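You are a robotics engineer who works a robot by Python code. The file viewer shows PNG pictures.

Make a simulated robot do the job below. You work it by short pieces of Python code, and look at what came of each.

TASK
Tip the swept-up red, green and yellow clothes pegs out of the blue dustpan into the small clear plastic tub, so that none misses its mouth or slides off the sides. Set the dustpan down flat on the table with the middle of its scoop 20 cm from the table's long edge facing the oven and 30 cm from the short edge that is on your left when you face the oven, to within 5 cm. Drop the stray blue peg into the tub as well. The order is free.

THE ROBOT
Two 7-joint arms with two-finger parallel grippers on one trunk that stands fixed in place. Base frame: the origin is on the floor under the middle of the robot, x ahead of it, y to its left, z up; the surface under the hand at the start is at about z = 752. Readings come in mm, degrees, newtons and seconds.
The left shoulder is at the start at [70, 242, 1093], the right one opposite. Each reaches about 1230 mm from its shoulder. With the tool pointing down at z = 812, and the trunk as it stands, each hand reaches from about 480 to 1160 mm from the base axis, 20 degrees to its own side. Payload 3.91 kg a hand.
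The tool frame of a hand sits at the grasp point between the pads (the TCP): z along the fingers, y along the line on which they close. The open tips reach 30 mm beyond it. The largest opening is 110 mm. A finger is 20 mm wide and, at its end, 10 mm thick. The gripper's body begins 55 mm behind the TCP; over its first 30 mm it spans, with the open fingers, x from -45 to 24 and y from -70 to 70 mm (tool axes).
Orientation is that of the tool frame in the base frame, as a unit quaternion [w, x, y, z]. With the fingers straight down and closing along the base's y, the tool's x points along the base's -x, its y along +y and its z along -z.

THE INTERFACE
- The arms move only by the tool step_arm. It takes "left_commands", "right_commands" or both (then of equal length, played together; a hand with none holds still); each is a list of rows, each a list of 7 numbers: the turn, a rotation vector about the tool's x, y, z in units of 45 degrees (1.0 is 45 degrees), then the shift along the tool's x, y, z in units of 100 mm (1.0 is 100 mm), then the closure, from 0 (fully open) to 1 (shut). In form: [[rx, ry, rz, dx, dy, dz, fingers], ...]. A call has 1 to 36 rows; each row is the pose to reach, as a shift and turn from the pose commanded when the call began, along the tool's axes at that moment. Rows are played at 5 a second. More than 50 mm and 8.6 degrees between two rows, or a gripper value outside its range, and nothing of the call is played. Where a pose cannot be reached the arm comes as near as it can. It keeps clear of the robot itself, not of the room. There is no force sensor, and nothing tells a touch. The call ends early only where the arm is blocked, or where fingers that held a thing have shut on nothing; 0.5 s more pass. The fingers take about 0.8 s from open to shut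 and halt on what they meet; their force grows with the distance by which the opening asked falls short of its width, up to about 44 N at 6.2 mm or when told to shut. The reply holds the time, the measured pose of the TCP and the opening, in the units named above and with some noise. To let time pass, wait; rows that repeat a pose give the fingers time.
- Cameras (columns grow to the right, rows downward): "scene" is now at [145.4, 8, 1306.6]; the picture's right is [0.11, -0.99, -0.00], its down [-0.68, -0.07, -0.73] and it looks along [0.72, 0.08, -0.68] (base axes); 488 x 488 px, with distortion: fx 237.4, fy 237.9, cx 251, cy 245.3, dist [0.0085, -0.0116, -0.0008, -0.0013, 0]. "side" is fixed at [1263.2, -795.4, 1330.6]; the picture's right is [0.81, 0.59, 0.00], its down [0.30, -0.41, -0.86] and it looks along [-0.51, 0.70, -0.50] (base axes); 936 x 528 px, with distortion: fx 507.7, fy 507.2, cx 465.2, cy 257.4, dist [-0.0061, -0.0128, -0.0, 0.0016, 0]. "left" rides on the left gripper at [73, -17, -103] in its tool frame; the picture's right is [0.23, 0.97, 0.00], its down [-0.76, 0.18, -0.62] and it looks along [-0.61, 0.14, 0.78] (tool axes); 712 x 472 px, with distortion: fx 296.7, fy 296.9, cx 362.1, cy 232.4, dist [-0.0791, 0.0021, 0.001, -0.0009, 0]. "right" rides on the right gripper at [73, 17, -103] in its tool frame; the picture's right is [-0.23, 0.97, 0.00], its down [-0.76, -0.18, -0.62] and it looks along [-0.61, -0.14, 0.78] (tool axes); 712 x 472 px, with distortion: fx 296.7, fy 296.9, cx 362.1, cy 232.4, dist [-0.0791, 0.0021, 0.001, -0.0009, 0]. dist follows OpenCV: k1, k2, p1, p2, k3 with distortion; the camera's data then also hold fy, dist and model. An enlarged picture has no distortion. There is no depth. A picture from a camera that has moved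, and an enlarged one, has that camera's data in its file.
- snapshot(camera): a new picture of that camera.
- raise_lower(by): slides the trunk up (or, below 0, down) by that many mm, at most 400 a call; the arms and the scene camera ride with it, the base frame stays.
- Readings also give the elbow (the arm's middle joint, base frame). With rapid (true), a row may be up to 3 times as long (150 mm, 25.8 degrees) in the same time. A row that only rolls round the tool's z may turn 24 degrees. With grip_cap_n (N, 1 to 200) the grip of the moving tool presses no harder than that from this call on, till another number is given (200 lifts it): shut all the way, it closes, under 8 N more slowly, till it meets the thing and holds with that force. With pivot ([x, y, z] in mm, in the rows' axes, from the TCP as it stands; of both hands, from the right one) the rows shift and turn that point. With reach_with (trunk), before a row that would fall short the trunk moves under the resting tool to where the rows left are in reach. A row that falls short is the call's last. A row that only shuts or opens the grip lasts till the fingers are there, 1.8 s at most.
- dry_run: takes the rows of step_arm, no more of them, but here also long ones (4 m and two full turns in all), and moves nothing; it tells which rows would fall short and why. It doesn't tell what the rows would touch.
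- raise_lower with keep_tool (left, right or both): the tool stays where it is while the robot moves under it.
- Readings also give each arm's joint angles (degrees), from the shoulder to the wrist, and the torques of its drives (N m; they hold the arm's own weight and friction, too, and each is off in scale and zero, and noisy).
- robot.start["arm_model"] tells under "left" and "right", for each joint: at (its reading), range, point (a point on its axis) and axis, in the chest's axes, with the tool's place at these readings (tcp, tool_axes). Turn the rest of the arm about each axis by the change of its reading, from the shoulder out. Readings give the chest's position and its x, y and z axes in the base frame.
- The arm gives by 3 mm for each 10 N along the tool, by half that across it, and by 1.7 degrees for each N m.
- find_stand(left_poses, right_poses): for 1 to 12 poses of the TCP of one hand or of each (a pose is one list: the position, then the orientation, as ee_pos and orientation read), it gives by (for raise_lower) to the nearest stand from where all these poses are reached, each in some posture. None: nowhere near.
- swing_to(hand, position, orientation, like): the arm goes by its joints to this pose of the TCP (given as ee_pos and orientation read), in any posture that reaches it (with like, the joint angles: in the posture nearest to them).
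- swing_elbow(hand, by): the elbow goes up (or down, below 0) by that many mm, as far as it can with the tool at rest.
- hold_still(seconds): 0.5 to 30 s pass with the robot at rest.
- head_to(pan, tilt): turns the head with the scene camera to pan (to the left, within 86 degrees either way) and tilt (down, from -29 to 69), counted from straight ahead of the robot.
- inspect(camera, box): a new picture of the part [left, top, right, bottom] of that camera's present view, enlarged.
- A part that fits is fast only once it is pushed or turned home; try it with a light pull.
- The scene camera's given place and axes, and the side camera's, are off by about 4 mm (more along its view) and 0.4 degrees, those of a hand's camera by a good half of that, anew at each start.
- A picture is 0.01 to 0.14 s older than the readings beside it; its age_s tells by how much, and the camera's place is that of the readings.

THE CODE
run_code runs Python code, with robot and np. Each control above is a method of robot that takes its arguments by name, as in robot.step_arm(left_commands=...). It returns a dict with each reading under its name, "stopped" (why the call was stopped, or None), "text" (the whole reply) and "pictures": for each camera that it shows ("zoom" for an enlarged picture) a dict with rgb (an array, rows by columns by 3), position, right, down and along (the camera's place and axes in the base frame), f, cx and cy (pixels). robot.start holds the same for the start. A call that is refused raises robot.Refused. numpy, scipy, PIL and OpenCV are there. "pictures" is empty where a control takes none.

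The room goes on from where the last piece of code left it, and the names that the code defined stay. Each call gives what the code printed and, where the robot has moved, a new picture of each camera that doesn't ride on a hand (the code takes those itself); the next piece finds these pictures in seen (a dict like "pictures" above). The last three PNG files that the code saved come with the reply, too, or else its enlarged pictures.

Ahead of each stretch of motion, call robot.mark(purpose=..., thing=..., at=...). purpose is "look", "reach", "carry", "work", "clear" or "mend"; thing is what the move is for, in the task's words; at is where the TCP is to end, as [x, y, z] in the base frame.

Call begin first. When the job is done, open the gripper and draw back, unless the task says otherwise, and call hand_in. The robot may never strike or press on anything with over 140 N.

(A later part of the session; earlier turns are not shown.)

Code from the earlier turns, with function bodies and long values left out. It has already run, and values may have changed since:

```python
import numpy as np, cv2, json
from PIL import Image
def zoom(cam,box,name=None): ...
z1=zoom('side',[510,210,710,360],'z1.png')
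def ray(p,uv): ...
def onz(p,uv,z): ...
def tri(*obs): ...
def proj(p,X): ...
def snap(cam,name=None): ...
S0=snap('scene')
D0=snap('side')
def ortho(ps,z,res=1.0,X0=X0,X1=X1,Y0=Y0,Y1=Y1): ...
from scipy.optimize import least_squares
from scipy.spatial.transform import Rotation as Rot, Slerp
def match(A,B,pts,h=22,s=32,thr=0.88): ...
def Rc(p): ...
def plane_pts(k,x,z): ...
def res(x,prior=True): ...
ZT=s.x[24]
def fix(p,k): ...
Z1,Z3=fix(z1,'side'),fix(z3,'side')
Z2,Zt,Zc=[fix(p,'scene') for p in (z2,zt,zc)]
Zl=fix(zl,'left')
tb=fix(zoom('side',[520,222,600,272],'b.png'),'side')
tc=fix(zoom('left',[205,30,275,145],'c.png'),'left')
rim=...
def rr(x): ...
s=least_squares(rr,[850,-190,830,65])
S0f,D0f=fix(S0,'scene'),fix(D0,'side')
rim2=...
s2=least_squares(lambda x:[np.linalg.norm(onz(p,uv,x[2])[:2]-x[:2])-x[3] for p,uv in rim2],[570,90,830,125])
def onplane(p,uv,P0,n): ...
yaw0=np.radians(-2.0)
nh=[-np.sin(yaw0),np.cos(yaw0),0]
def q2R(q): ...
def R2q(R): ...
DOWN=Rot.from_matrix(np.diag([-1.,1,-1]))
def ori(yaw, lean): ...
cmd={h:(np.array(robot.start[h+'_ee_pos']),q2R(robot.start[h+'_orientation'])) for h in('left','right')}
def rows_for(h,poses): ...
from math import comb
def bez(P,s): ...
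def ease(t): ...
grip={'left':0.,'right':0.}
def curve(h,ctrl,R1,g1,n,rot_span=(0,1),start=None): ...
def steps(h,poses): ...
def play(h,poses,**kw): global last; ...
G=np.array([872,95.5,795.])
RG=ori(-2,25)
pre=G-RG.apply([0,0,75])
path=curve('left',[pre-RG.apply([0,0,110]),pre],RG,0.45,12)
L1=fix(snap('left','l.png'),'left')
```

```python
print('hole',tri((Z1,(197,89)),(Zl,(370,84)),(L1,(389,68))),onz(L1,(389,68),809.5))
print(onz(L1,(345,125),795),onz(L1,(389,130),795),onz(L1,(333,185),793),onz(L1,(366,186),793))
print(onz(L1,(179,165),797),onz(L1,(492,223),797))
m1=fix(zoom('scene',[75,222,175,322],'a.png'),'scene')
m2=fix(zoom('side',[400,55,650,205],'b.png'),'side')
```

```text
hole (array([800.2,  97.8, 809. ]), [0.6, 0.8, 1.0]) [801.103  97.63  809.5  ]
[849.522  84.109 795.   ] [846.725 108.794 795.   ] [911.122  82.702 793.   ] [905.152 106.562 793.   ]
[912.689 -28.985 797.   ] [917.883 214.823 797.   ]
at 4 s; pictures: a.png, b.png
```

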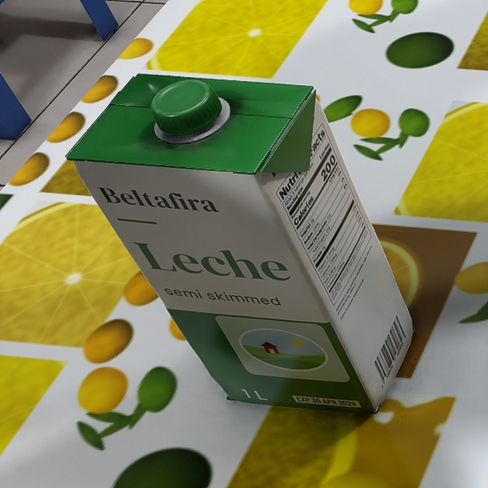

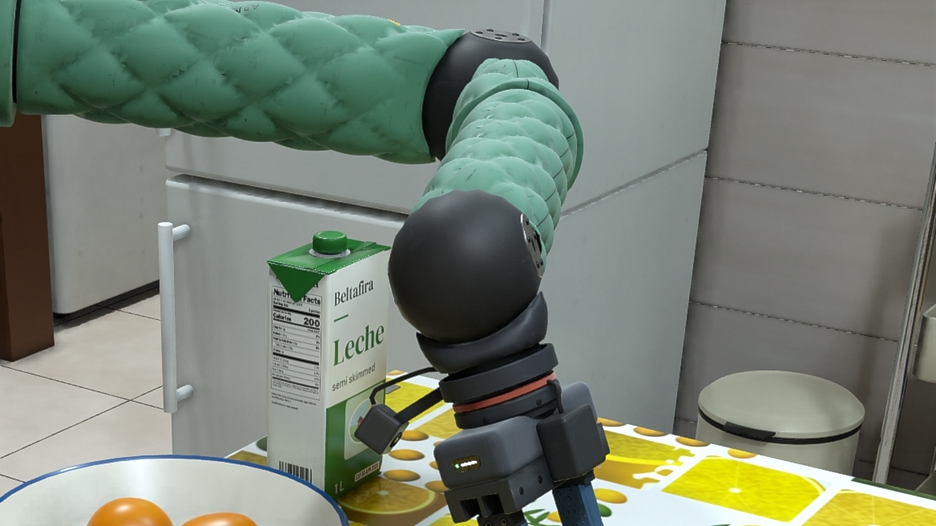

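```python
print([onz(m1,uv,940) for uv in [(66,157),(133,74),(315,86),(257,172)]],onz(m1,(376,412),750),onz(m1,(226,399),750))
AM=robot.start['arm_model']
def fk(h,q,rd=None):
    rd=rd or last
    m=AM[h];pts=np.array(m['point']+[m['tcp']],float);ax=np.array(m['axis'],float);T=np.array(m['tool_axes'],float)
    for j in range(7):
        R=Rot.from_rotvec(ax[j]/np.linalg.norm(ax[j])*np.radians(q[j]-m['at'][j]))
        pts[j+1:]=pts[j]+R.apply(pts[j+1:]-pts[j]);ax[j+1:]=R.apply(ax[j+1:]) if j<6 else ax[j+1:];T=R.apply(T)
    C=np.array(rd['chest axes']).T;c=np.array(rd['chest position'])
    return pts@C.T+c,ax@C.T,Rot.from_matrix((T@C.T).T)
def ik(h,q,poses):
    q=np.array(q,float);pts,ax,R=fk(h,q);off=np.array(last[h+'_ee_pos'])-fk(h,last[h+'_joint angles'])[0][-1];out=[]
    for p,Rt,g in poses:
        for it in range(4):
            pts,ax,R=fk(h,q);J=np.vstack([np.cross(ax,pts[-1]-pts[:7]).T,ax.T*300])
            e=np.r_[p-off-pts[-1],(Rt*R.inv()).as_rotvec()*300];q=q+np.degrees(np.linalg.pinv(J)@e)
        out.append(q.copy())
    return out
def milk_clear(q):
    pts,ax,R=fk('left',q);lo=np.array([469,303,750]);hi=np.array([532,398,945]);o=[]
    for a,b,rad in [(pts[1],pts[3],70),(pts[4]+(pts[4]-pts[5])*.3,pts[5],58)]:
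        P=a+np.linspace(0,1,40)[:,None]*(b-a)+[0,0,-8];o.append(round(float(np.min(np.linalg.norm(P-np.clip(P,lo,hi),axis=1))-rad)))
    return o,pts[3].round(),pts[4].round(),pts[5].round()
qn=last['left_joint angles'];print(fk('left',qn)[0],milk_clear(qn))
print('pred',ik('left',robot.start['left_joint angles'],path)[-1],qn)
qg=ik('left',qn,curve('left',[G],RG,.45,5))[-1];print(qg,milk_clear(qg))
for yw in (-2,-20,-35):
    Rs=ori(yw,25);Ps=np.array([922,322,795.])-Rot.from_euler('z',yw,degrees=True).apply([150,0,0])
    qs=ik('left',qn,curve('left',[Ps],Rs,.45,10))[-1];print(yw,Ps,qs,milk_clear(qs))
```

```text
[array([472.439, 396.605, 940.   ]), array([529.109, 398.436, 940.   ]), array([530.031, 307.172, 940.   ]), array([472.539, 307.167, 940.   ])] [472.173 308.194 750.   ] [471.387 394.812 750.   ]
[[  70.211  154.598 1090.967]
 [  70.206  241.298 1090.989]
 [ 197.466  340.219 1073.198]
 [ 517.301  541.975 1031.671]
 [ 615.352  410.408 1032.556]
 [ 751.552   99.674 1042.758]
 [ 775.056   99.052  993.024]
 [ 832.685   97.437  870.924]] ([60, 55], array([ 517.,  542., 1032.]), array([ 615.,  410., 1033.]), array([ 752.,  100., 1043.]))
pred [  75.      36.483  -75.771  104.176 -122.734   86.348 -117.351] [82.0, 37.6, -84.9, 104.3, -119.1, 81.1, -114.2]
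[  78.415   35.37   -86.805   98.29  -122.18    76.116 -115.989] ([32, 36], array([ 524.,  524., 1000.]), array([629., 399., 988.]), array([784.,  97., 975.]))
-2 [772.091 327.235 795.   ] [  76.208   61.702  -86.197  113.866 -119.653   69.648 -125.104] ([205, 28], array([ 351.,  700., 1025.]), array([ 477.,  597., 1005.]), array([684., 329., 975.]))
-20 [781.046 373.303 795.   ] [  76.127   65.971  -85.812  110.116 -109.666   61.427 -152.147] ([231, 64], array([ 317.,  720., 1033.]), array([ 456.,  636., 1011.]), array([698., 400., 975.]))
-35 [799.127 408.036 795.   ] [  75.959   66.981  -84.974  104.197  -98.415   58.689 -177.24 ] ([236, 107], array([ 309.,  725., 1035.]), array([ 457.,  658., 1013.]), array([725., 453., 975.]))
at 4 s; pictures: none, as the robot has not moved
```

```python
Gc=G+[0,-0.8,0]
path=curve('left',[Gc],RG,0.55,5)+[(Gc,RG,1.0)]
r=play('left',path)
print(milk_clear(r['left_joint angles']))
L2=fix(snap('left','l.png'),'left')
g1=fix(zoom('side',[510,210,710,360],'a.png'),'side')
```

```text
stopped None t 5.6 {'left_ee_pos': [871.5, 95.8, 795.1], 'left_orientation': [0.216, 0.018, 0.976, -0.004], 'left_gripper_width': 21.6, 'left_joint angles': [78.3, 35.6, -86.8, 98.5, -122.8, 75.8, -115.7], 'left_joint torques': [70.08, -0.06, 14.06, 8.6, 0.11, 0.49, 0.27], 'left_elbow': [519.8, 526.7, 998.4], "left joints allow a turn about the tool's z of": [60.0, -320.0], 'chest position': [10.4, -2.3, 1090.1]} cmd [872.   94.7 795. ] rot err [-0.     0.042 -0.114]
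([33, 36], array([ 523.,  526., 1000.]), array([628., 401., 987.]), array([783.,  99., 974.]))
at 6 s; pictures: scene, side, l.png, a.png
```

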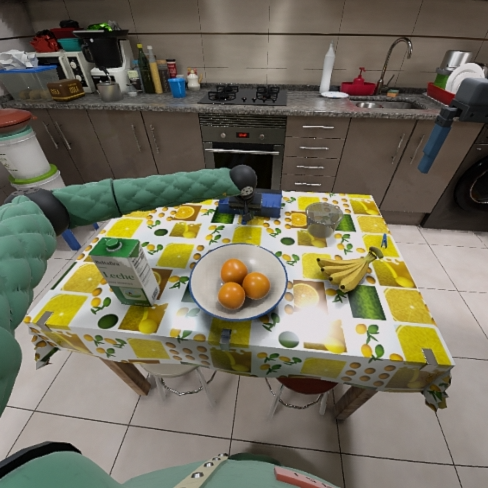

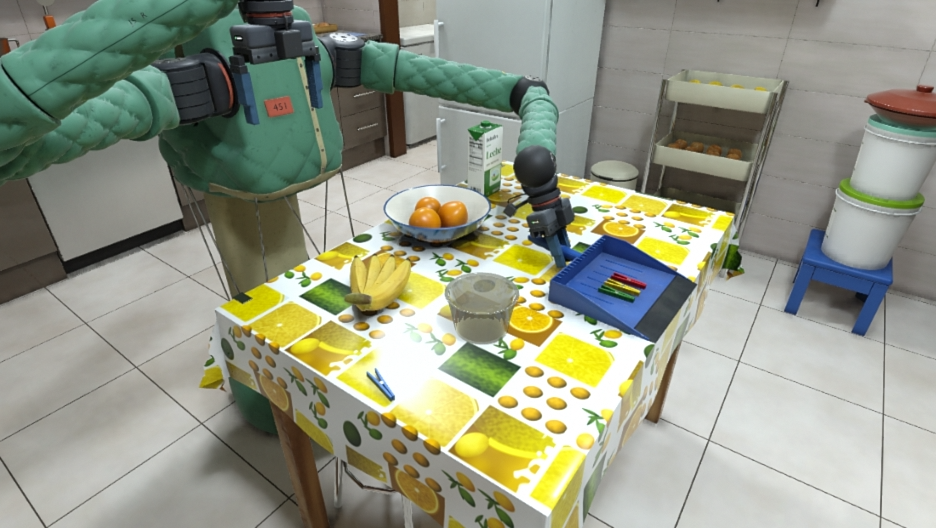

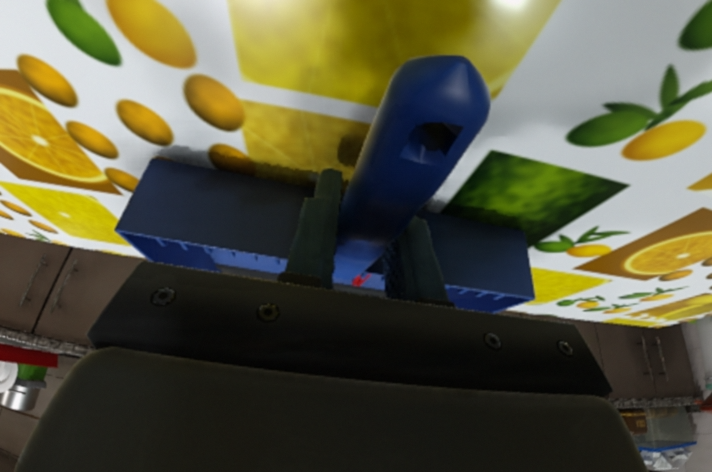

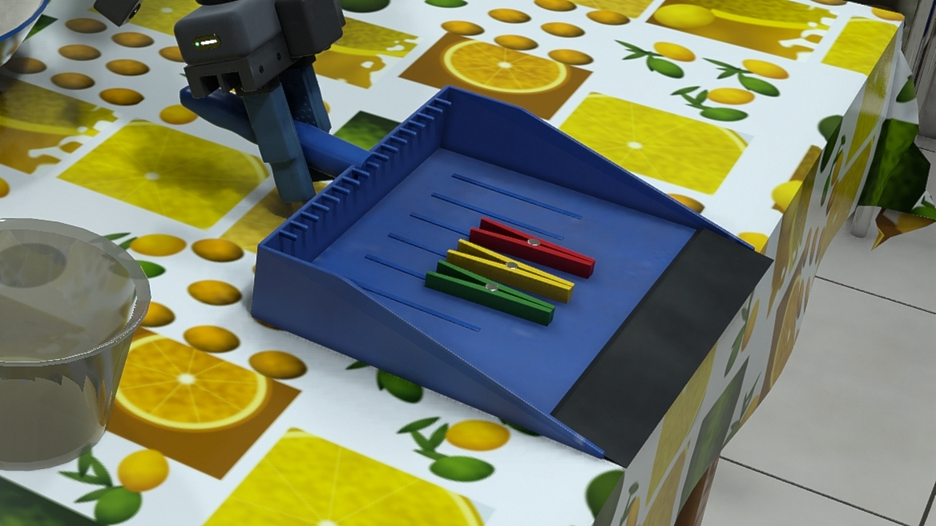

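```python
RP0=Rot.from_euler('z',-2,degrees=True);Gm=np.array(r['left_ee_pos'])
W={'btR':[909.9,-28.3,796.9],'btL':[918.4,216,796.5],'bbR':[909.8,-27.3,750],'bbL':[917,215,750],'lipL':[1133.2,207.2,750.3],'lipR':[1124.7,-35.7,750.3],'red':[1017.1,120,763.6],'yel':[1015.5,87.6,764],'grn':[1014.9,59.7,763.5],'hole':[800.2,97.8,809]}
PAN={k:RP0.inv().apply(np.array(v)-Gm) for k,v in W.items()};print(PAN)
RT=RP0.inv()*RG   # tool in the pan's frame
def panR(yaw,tilt,roll=0): return Rot.from_euler('ZYX',[yaw,tilt,roll],degrees=True)
def overlay(p,name,extra=[]):
    im=p['rgb'].copy();Rp=q2R(last['left_orientation'])*RT.inv()
    for X in [np.array(last['left_ee_pos'])+Rp.apply(v) for v in PAN.values()]+list(extra):
        u,v=proj(p,X)[0];cv2.circle(im,(int(round(u)),int(round(v))),4,(255,0,255),1)
    Image.fromarray(im).save(name)
TUB=np.array([850.7,-176.7,828.])
LIP=np.array([257,-0.5,-44.8])
def pour_pose(yaw,tilt,back,h,side=0):
    Rp=panR(yaw,tilt);L=TUB+panR(yaw,0).apply([-back,side,h]);return (L-Rp.apply(LIP),Rp*RT,1.0)
up=Gc+[-20,5,55]
path=curve('left',[Gc+[0,0,30],up],panR(-4,-1)*RT,1.0,5)
q1=ik('left',r['left_joint angles'],path)[-1]
for yw in(-35,-45,-55,-65):
    pp=pour_pose(yw,8,30,20)
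    qq=ik('left',q1,curve('left',[up+[0,0,80],pp[0]],pp[1],1,10,start=path[-1][:2])+[pour_pose(yw,t,30,10) for t in range(10,50,5)])
    print(yw,qq[9],milk_clear(qq[9]),qq[-1])
robot.mark(purpose='carry',thing='blue dustpan',at=pour_pose(-50,8,30,20)[0].tolist())
r=play('left',path)
L3=fix(snap('left'),'left');overlay(L3,'l.png')
g1=fix(zoom('side',[490,180,710,350]),'side');overlay(g1,'a.png')
```

```text
{'btR': array([  42.708, -122.684,    1.8  ]), 'btL': array([ 42.677, 121.764,   1.4  ]), 'bbR': array([  42.573, -121.688,  -45.1  ]), 'bbL': array([ 41.312, 120.715, -45.1  ]), 'lipL': array([257.653, 120.465, -44.8  ]), 'lipR': array([ 257.635, -122.583,  -44.8  ]), 'red': array([144.667,  29.267, -31.5  ]), 'yel': array([144.198,  -3.169, -31.1  ]), 'grn': array([144.573, -31.073, -31.6  ]), 'hole': array([-71.326,  -0.49 ,  13.9  ])}
-35 [  86.33    33.933  -82.845  124.715 -103.61    86.203 -124.647] ([64, 73], array([ 539.,  512., 1066.]), array([ 574.,  353., 1082.]), array([ 571.,   15., 1117.])) [  96.304   16.452  -82.392   91.613  -69.398  113.802 -134.843]
-45 [  86.263   38.555  -82.64   122.285 -100.391   82.448 -141.283] ([84, 76], array([ 516.,  549., 1067.]), array([ 570.,  396., 1083.]), array([ 608.,   60., 1117.])) [  98.353   17.741  -85.25    90.839  -71.413  114.381 -148.189]
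-55 [  86.145   41.417  -82.409  117.973  -96.408   79.922 -158.411] ([99, 81], array([ 500.,  571., 1067.]), array([ 573.,  425., 1083.]), array([ 653.,   97., 1117.])) [  99.892   18.5    -87.561   89.436  -74.462  114.678 -161.77 ]
-65 [  86.029   42.361  -82.159  112.036  -92.109   78.888 -175.507] ([103, 89], array([ 494.,  578., 1067.]), array([ 585.,  442., 1083.]), array([ 703.,  126., 1117.])) [ 101.006   18.748  -89.419   87.439  -78.187  114.446 -175.453]
stopped None t 7.0 {'left_ee_pos': [851.8, 100.8, 849.5], 'left_orientation': [0.222, 0.036, 0.974, -0.006], 'left_gripper_width': 21.6, 'left_joint angles': [81.3, 37.8, -85.4, 103.1, -120.1, 78.5, -117.0], 'left_joint torques': [70.82, -1.34, 14.58, 7.02, -0.37, 0.2, 0.51], 'left_elbow': [517.3, 544.5, 1024.3], "left joints allow a turn about the tool's z of": [60.0, -330.0], 'chest position': [10.5, -2.1, 1090.1]} cmd [852.   99.7 850. ] rot err [ 0.269  0.311 -0.177]
at 7 s; pictures: scene, side, l.png, a.png
```

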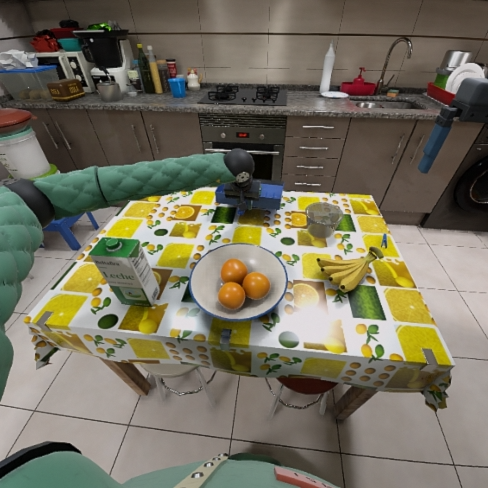

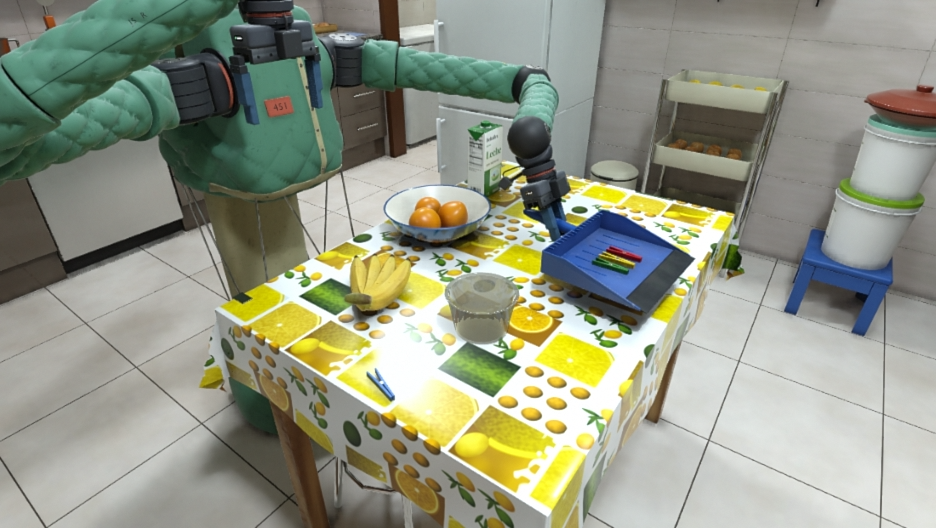

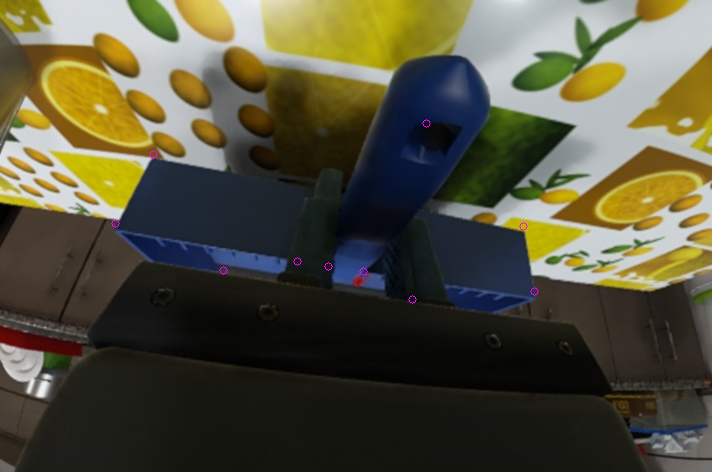

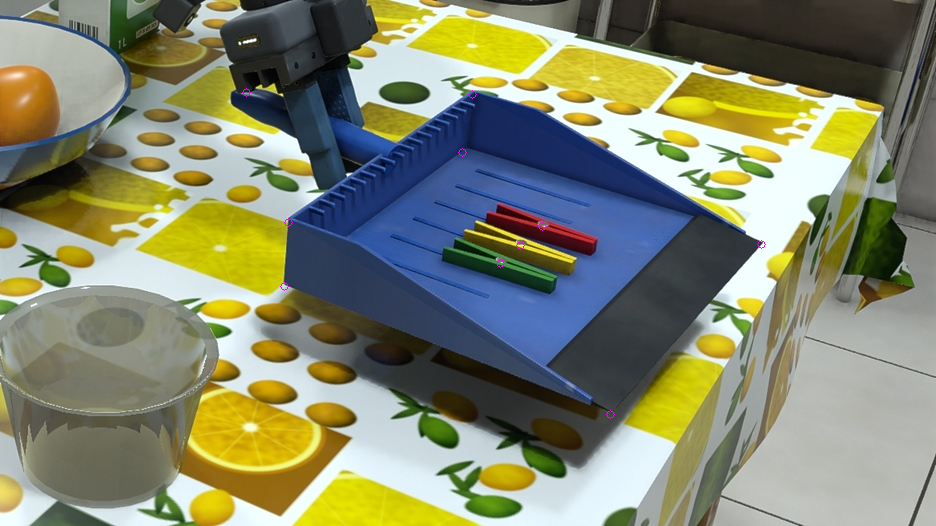

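```python
gx,gy=np.meshgrid(np.linspace(42,258,40),np.linspace(-123,123,45));BOT=np.stack([gx.ravel(),gy.ravel(),np.full(gx.size,-45.)],1)
def tub_clear(poses):
    o=[]
    for p,R,g in poses:
        P=p+(R*RT.inv()).apply(BOT);rad=np.maximum(np.linalg.norm(P[:,:2]-TUB[:2],axis=1)-66,0);dz=np.maximum(P[:,2]-828,0)
        o.append(round(float(np.min(np.hypot(rad,dz)))))
    return o
YAW=-50
pp=pour_pose(YAW,5,23,18)
path=curve('left',[cmd['left'][0]+[-20,5,75],pp[0]+[40,15,15],pp[0]],pp[1],1.0,16,rot_span=(0.05,1))
print(steps('left',path),tub_clear(path),[milk_clear(q)[0] for q in ik('left',last['left_joint angles'],path)])
assert min(tub_clear(path))>=15
robot.mark(purpose='carry',thing='blue dustpan',at=pp[0].tolist())
r=play('left',path)
L4=fix(snap('left'),'left');overlay(L4,'l.png')
ring=[TUB+[66*np.cos(a),66*np.sin(a),0] for a in np.radians(np.arange(0,360,45)+YAW)]+[TUB]
g1=fix(zoom('side',[380,200,590,350]),'side');overlay(g1,'a.png',ring)
g2=fix(zoom('scene',[240,165,360,285]),'scene');overlay(g2,'b.png',ring)
```

```text
(np.float64(22.773656320234632), np.float64(4.552013791981307)) [89, 88, 85, 80, 72, 60, 45, 35, 34, 32, 30, 27, 23, 21, 18, 18] [[58, 53], [61, 55], [66, 59], [71, 64], [77, 68], [83, 72], [87, 74], [90, 75], [92, 75], [93, 74], [93, 72], [93, 70], [92, 68], [91, 66], [91, 65], [91, 65]]
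stopped None t 10.5 {'left_ee_pos': [673.6, 34.5, 914.9], 'left_orientation': [0.156, 0.416, 0.893, -0.071], 'left_gripper_width': 21.6, 'left_joint angles': [84.8, 40.9, -83.4, 121.5, -102.5, 77.7, -148.9], 'left_joint torques': [61.95, -2.36, 13.74, 4.27, -0.04, -0.33, 0.47], 'left_elbow': [500.9, 568.0, 1058.7], "left joints allow a turn about the tool's z of": [20.0, -330.0], 'chest position': [9.6, -1.3, 1092.4]} cmd [674.241  34.374 913.029] rot err [0.31  0.037 0.074]
at 11 s; pictures: scene, side, l.png, a.png, b.png
```

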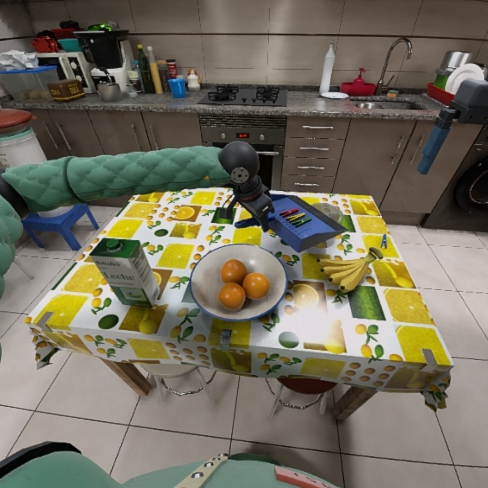

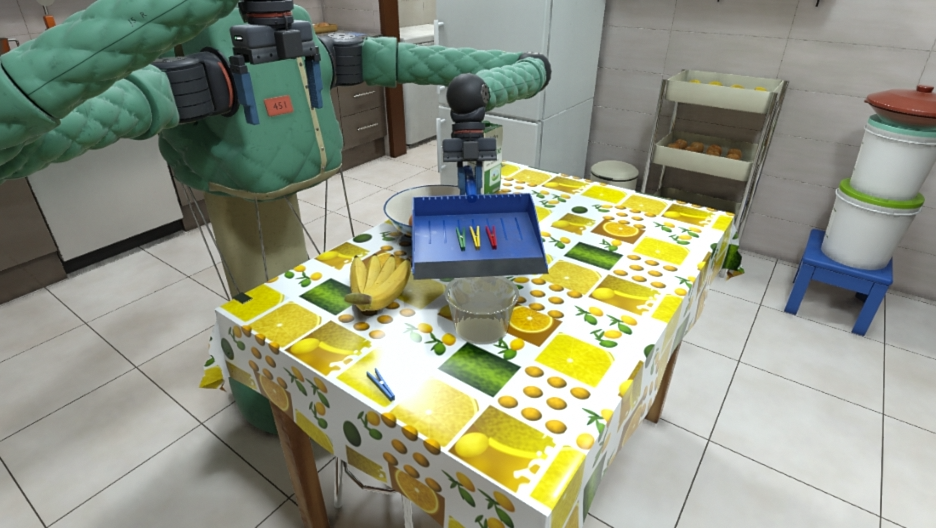

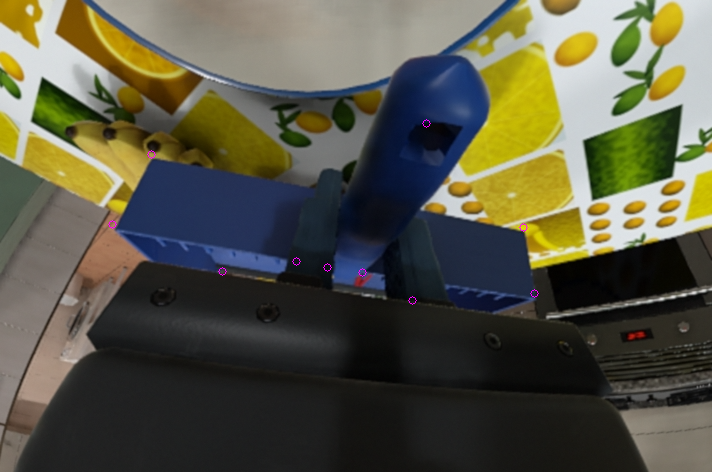

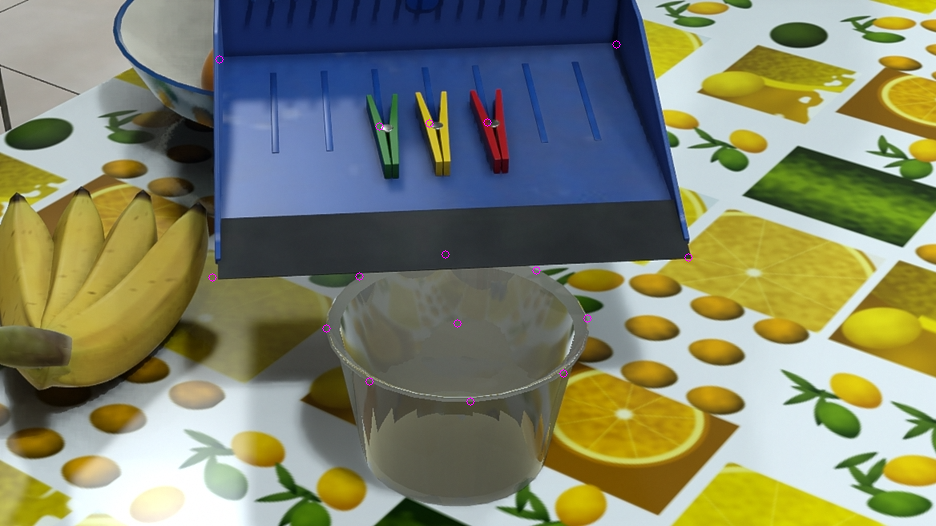

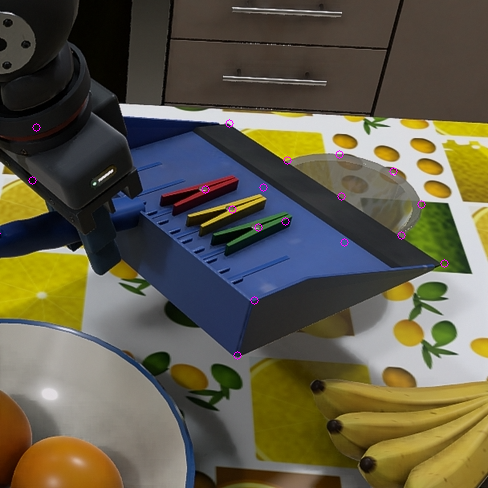

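```python
def rel(X): return panR(YAW,0).inv().apply(np.array(X)-TUB)
for n,a,b in [('lipR',(219,278),(441,264)),('lipL',(691,258),(227,124)),('grn',(386,128),(256,228)),('yel',(437,125),(230,209)),('red',(494,124),(203,191)),('rubL',(671,200),(196,130))]:
    X,e=tri((g1,a),(g2,b));print(n,X,e,rel(X))
print(robot.dry_run(left_commands=rows_for('left',[pour_pose(YAW,t,23,8) for t in range(8,60,4)]))['text'])
```

```text
lipR [ 743.9 -235.1  844.5] [0.6, 0.6] [ -23.913 -119.352   16.5  ]
lipL [929.2 -79.3 845.6] [0.6, 0.6] [-24.154 122.742  17.6  ]
grn [743.2 -91.7 868.4] [1.1, 1.1] [-134.213  -27.713   40.4  ]
yel [764.7 -73.  869. ] [1.0, 1.0] [-134.719    0.777   41.   ]
red [788.9 -52.4 868. ] [1.4, 1.4] [-134.944   32.557   40.   ]
rubL [900.1 -49.5 855.6] [1.2, 1.2] [-65.687 119.605  27.6  ]
every row is in reach
at 11 s; pictures: scene, side
```

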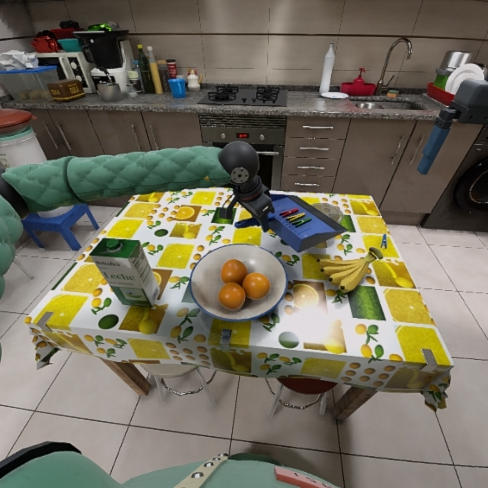

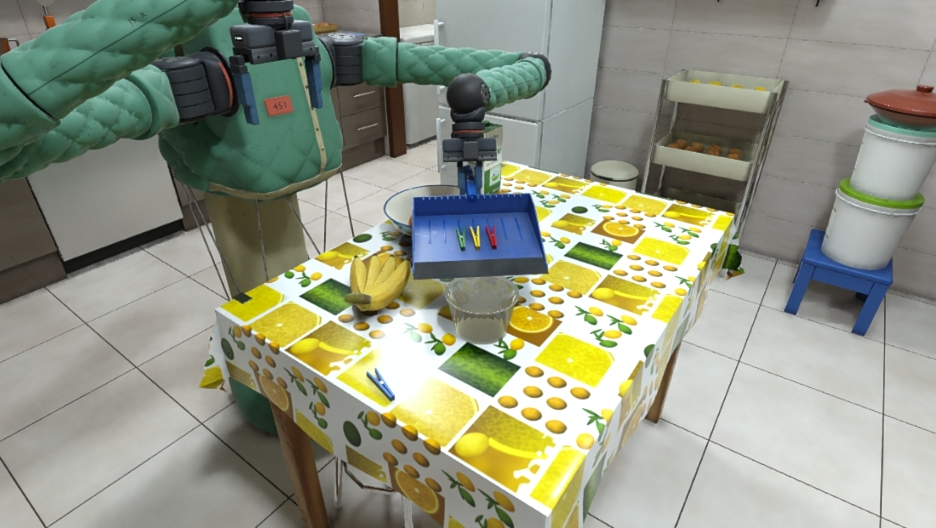

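```python
n=18
path=[pour_pose(YAW,5+21*ease(i/n),23-1*min(1,i/8),18-8*ease(min(1,i/10)),-2*min(1,i/8)) for i in range(1,n+1)]
print(steps('left',path))
robot.mark(purpose='work',thing='red, green and yellow clothes pegs',at=path[-1][0].tolist())
r=play('left',path)
g1=fix(zoom('side',[380,200,590,350]),'side');overlay(g1,'a.png',ring)
g2=fix(zoom('scene',[240,150,360,270]),'scene');overlay(g2,'b.png',ring)
```

```text
(np.float64(7.738175236564757), np.float64(1.7427983539094654))
stopped None t 14.3 {'left_ee_pos': [698.9, 0.2, 991.1], 'left_orientation': [-0.006, 0.423, 0.906, 0.004], 'left_gripper_width': 21.6, 'left_joint angles': [93.4, 29.9, -83.7, 108.1, -85.0, 97.3, -151.3], 'left_joint torques': [69.11, -3.33, 13.53, 1.02, 0.18, 0.23, 0.42], 'left_elbow': [555.5, 481.9, 1125.5], "left joints allow a turn about the tool's z of": [20.0, -350.0], 'chest position': [10.7, -1.9, 1092.1]} cmd [699.556   1.093 990.927] rot err [-0.06  -0.213 -0.056]
at 14 s; pictures: scene, side, a.png, b.png
```

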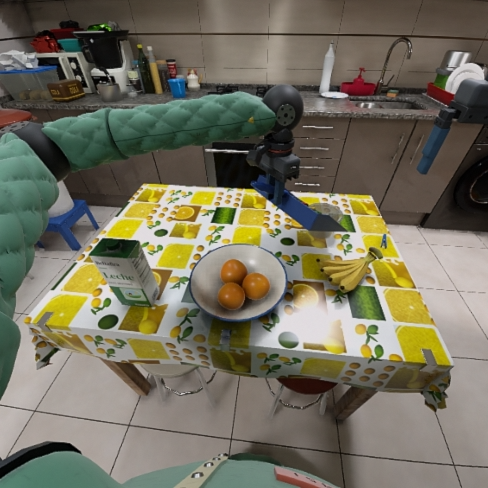

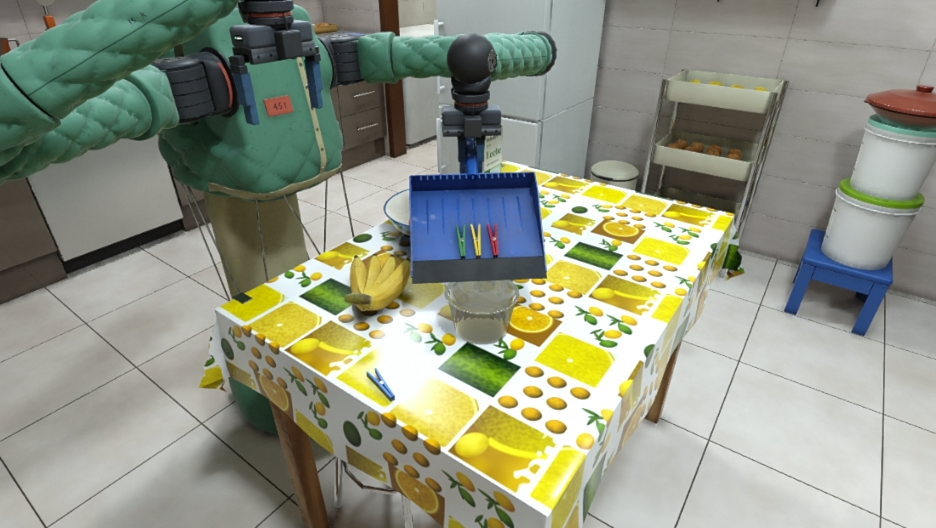

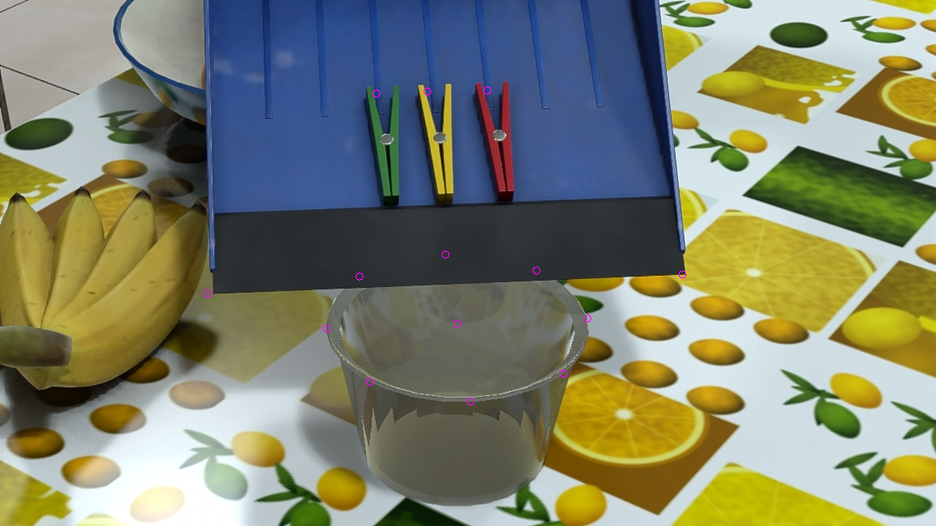

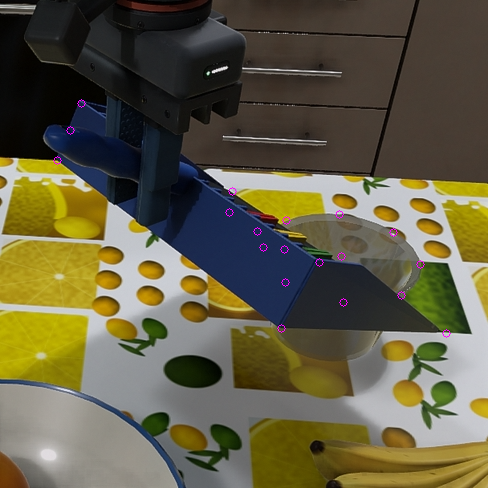

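```python
g3=fix(zoom('side',[440,218,520,290],'a.png'),'side')
g4=fix(zoom('right',[380,40,660,280],'b.png'),'right')
Image.fromarray(z1['rgb'][200:490,500:800]).resize((1200,1160),Image.LANCZOS).save('c.png')
```

```text
at 14 s; pictures: a.png, b.png, c.png
```

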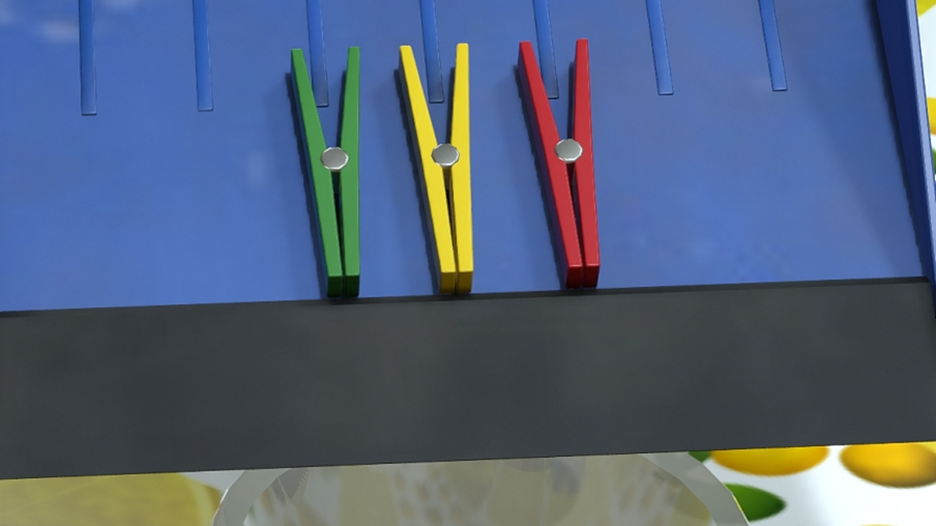

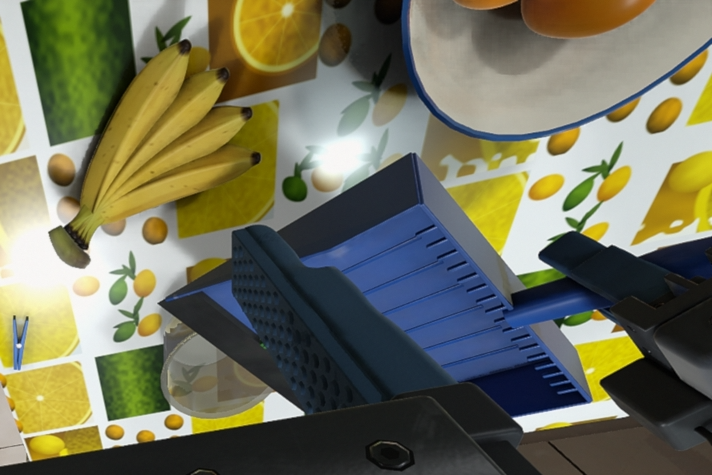

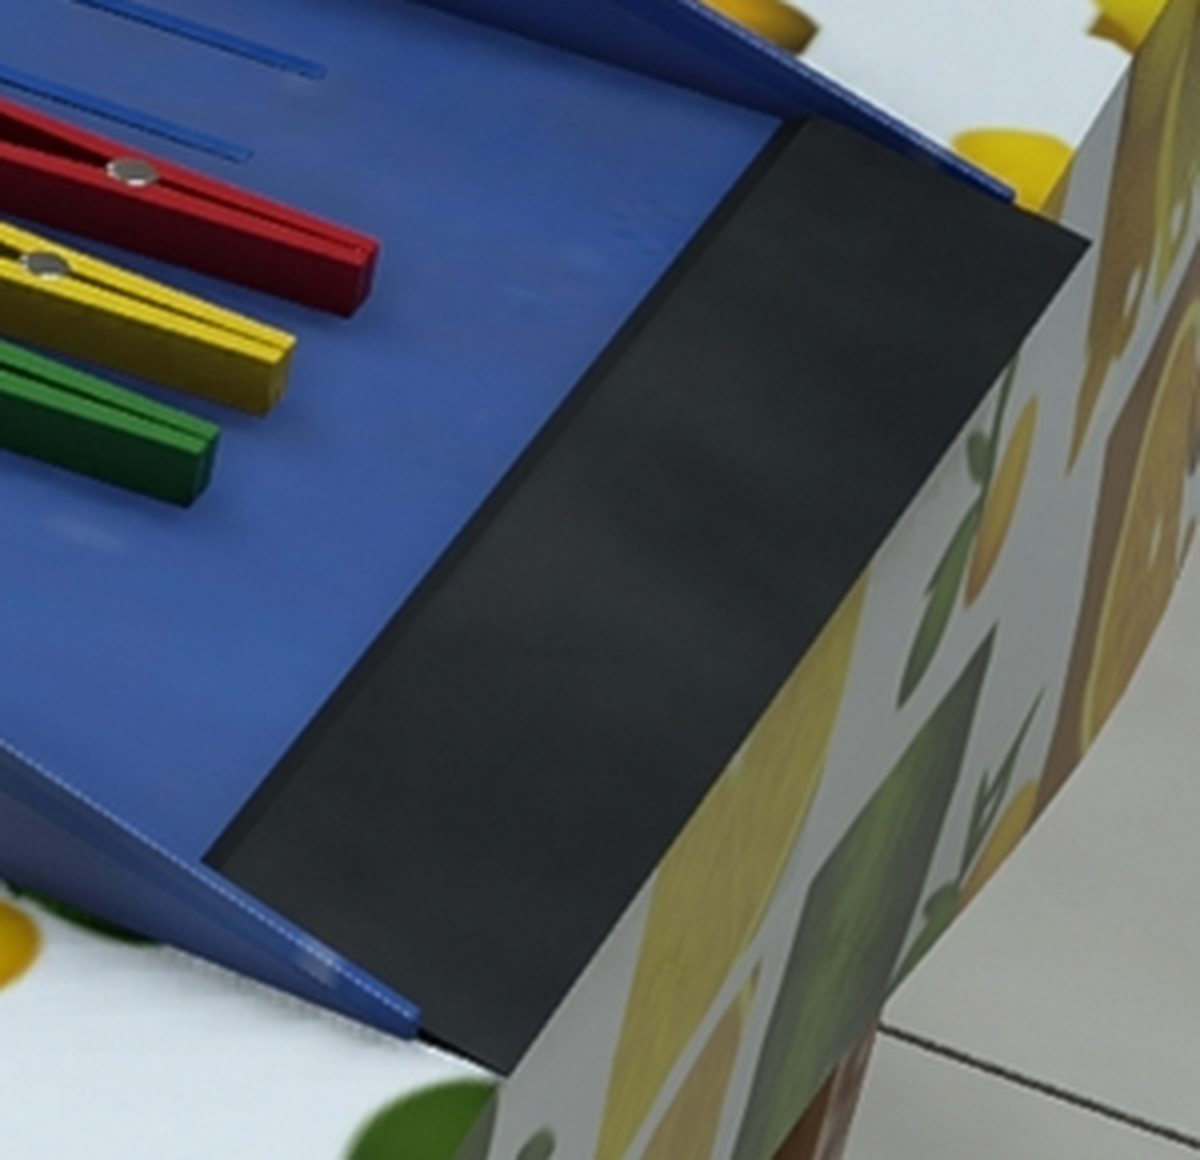

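```python
n=15
path=[pour_pose(YAW,26+19*ease(i/n),22-2*i/n,10-2*i/n,-2) for i in range(1,n+1)]
robot.mark(purpose='work',thing='red, green and yellow clothes pegs',at=path[-1][0].tolist())
r=play('left',path)
g1=fix(zoom('side',[380,200,590,350]),'side');overlay(g1,'a.png',ring)
g2=fix(zoom('scene',[240,140,360,260]),'scene');overlay(g2,'b.png',ring)
```

```text
stopped None t 17.6 {'left_ee_pos': [739.6, -48.3, 1050.1], 'left_orientation': [-0.158, 0.418, 0.892, 0.075], 'left_gripper_width': 21.6, 'left_joint angles': [106.9, 17.2, -97.0, 89.8, -67.0, 106.6, -157.8], 'left_joint torques': [74.23, -1.1, 13.05, -3.74, 0.54, 1.26, 0.22], 'left_elbow': [573.4, 365.3, 1242.3], "left joints allow a turn about the tool's z of": [10.0, -360.0], 'chest position': [11.3, -3.7, 1092.0]} cmd [ 740.246  -47.4   1049.405] rot err [ 0.167  0.011 -0.234]
at 18 s; pictures: scene, side, a.png, b.png
```

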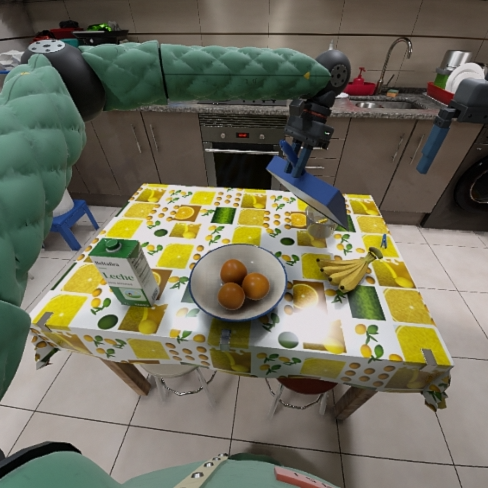

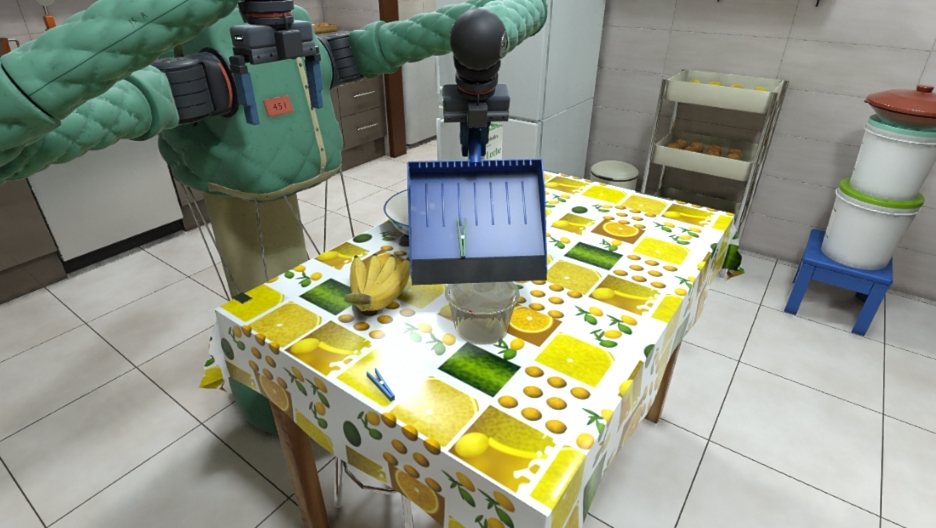

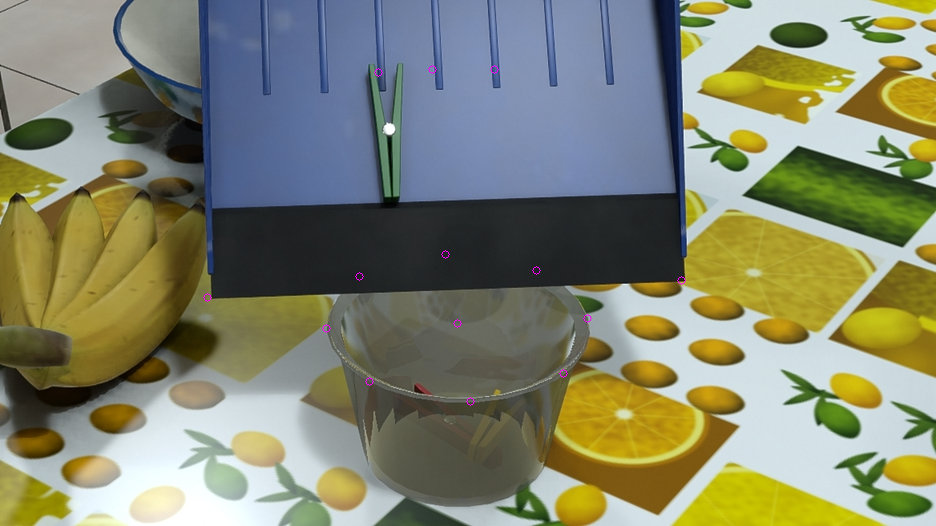

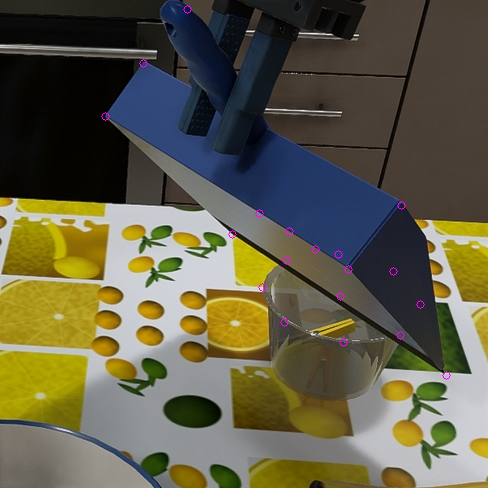

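```python
n=12
path=[pour_pose(YAW,45+12*ease(i/n),20+2*i/n,8+1*i/n,-2+24*ease(min(1,i/7))) for i in range(1,n+1)]
d=robot.dry_run(left_commands=rows_for('left',path))['text'];print(d)
assert d.startswith('every row')
robot.mark(purpose='work',thing='green clothes peg',at=path[-1][0].tolist())
r=play('left',path)
g1=fix(zoom('side',[380,200,590,350]),'side');overlay(g1,'a.png',ring)
g2=fix(zoom('scene',[240,140,360,260]),'scene');overlay(g2,'b.png',ring)
```

```text
every row is in reach
stopped None t 20.5 {'left_ee_pos': [787.7, -66.6, 1077.4], 'left_orientation': [-0.251, 0.405, 0.871, 0.118], 'left_gripper_width': 21.6, 'left_joint angles': [112.0, 8.0, -106.7, 74.2, -58.9, 114.8, -167.0], 'left_joint torques': [77.2, 0.7, 10.72, -6.44, 0.57, 1.57, 0.37], 'left_elbow': [573.8, 281.9, 1284.9], "left joints allow a turn about the tool's z of": [0.0, -360.0], 'chest position': [11.0, -3.6, 1093.5]} cmd [ 787.973  -66.942 1076.938] rot err [0.244 0.037 0.088]
at 20 s; pictures: scene, side, a.png, b.png
```

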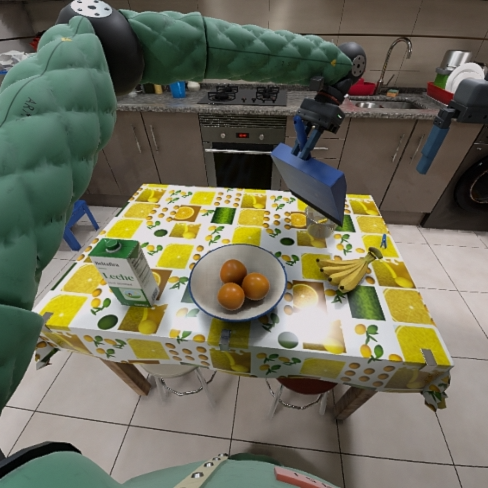

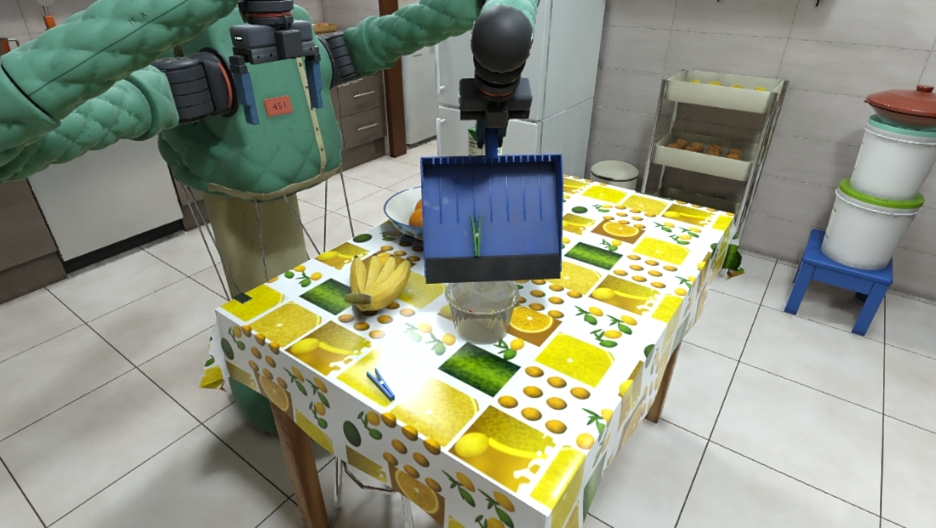

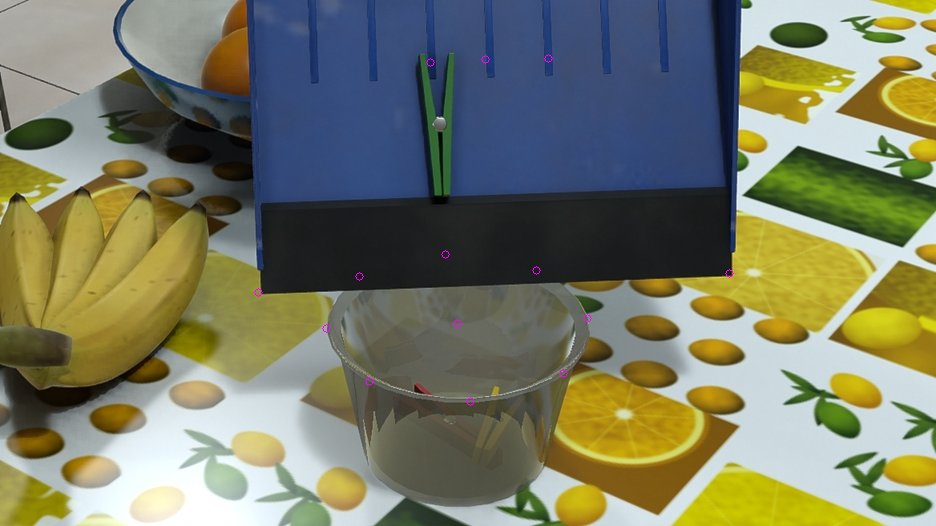

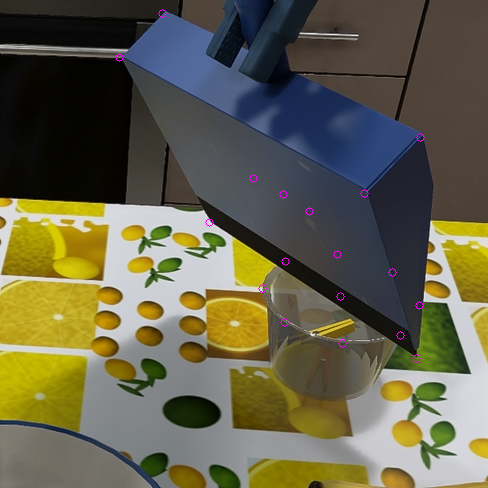

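```python
def pour2(yaw,tilt,back,h):  # green's line through the tub's centre
    return pour_pose(yaw,tilt,back,h,26)
for yw in (-50,-42,-35):
    n=8
    path=[pour2(-50+(yw+50)*i/n,57+16*i/n,22,9) for i in range(1,n+1)]
    print(yw,robot.dry_run(left_commands=rows_for('left',path))['text'])
g3=fix(zoom('side',[440,210,520,290],'a.png'),'side')
g4=fix(zoom('right',[420,120,580,260],'b.png'),'right')
```

```text
-50 left hand would fall short: row 2, 3, 4, 5, 6, 7, 8 (row 2: joint 6, 7 at its end (1 is at the shoulder); short by 4.0 mm and 1.0 degrees; the last pose is in reach with the trunk moved by 100.0 mm; with reach_with the robot looks for a place from which the rows are in reach)
-42 left hand would fall short: row 3, 4, 5, 6, 7, 8 (row 3: joint 6, 7 at its end (1 is at the shoulder); short by 4.0 mm and 1.0 degrees; the last pose is in reach with the trunk moved by 150.0 mm; with reach_with the robot looks for a place from which the rows are in reach)
-35 left hand would fall short: row 5, 6, 7, 8 (row 5: joint 6, 7 at its end (1 is at the shoulder); short by 8.0 mm and 3.0 degrees; the last pose is in reach with the trunk moved by 150.0 mm; with reach_with the robot looks for a place from which the rows are in reach)
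at 20 s; pictures: scene, side, a.png, b.png
```

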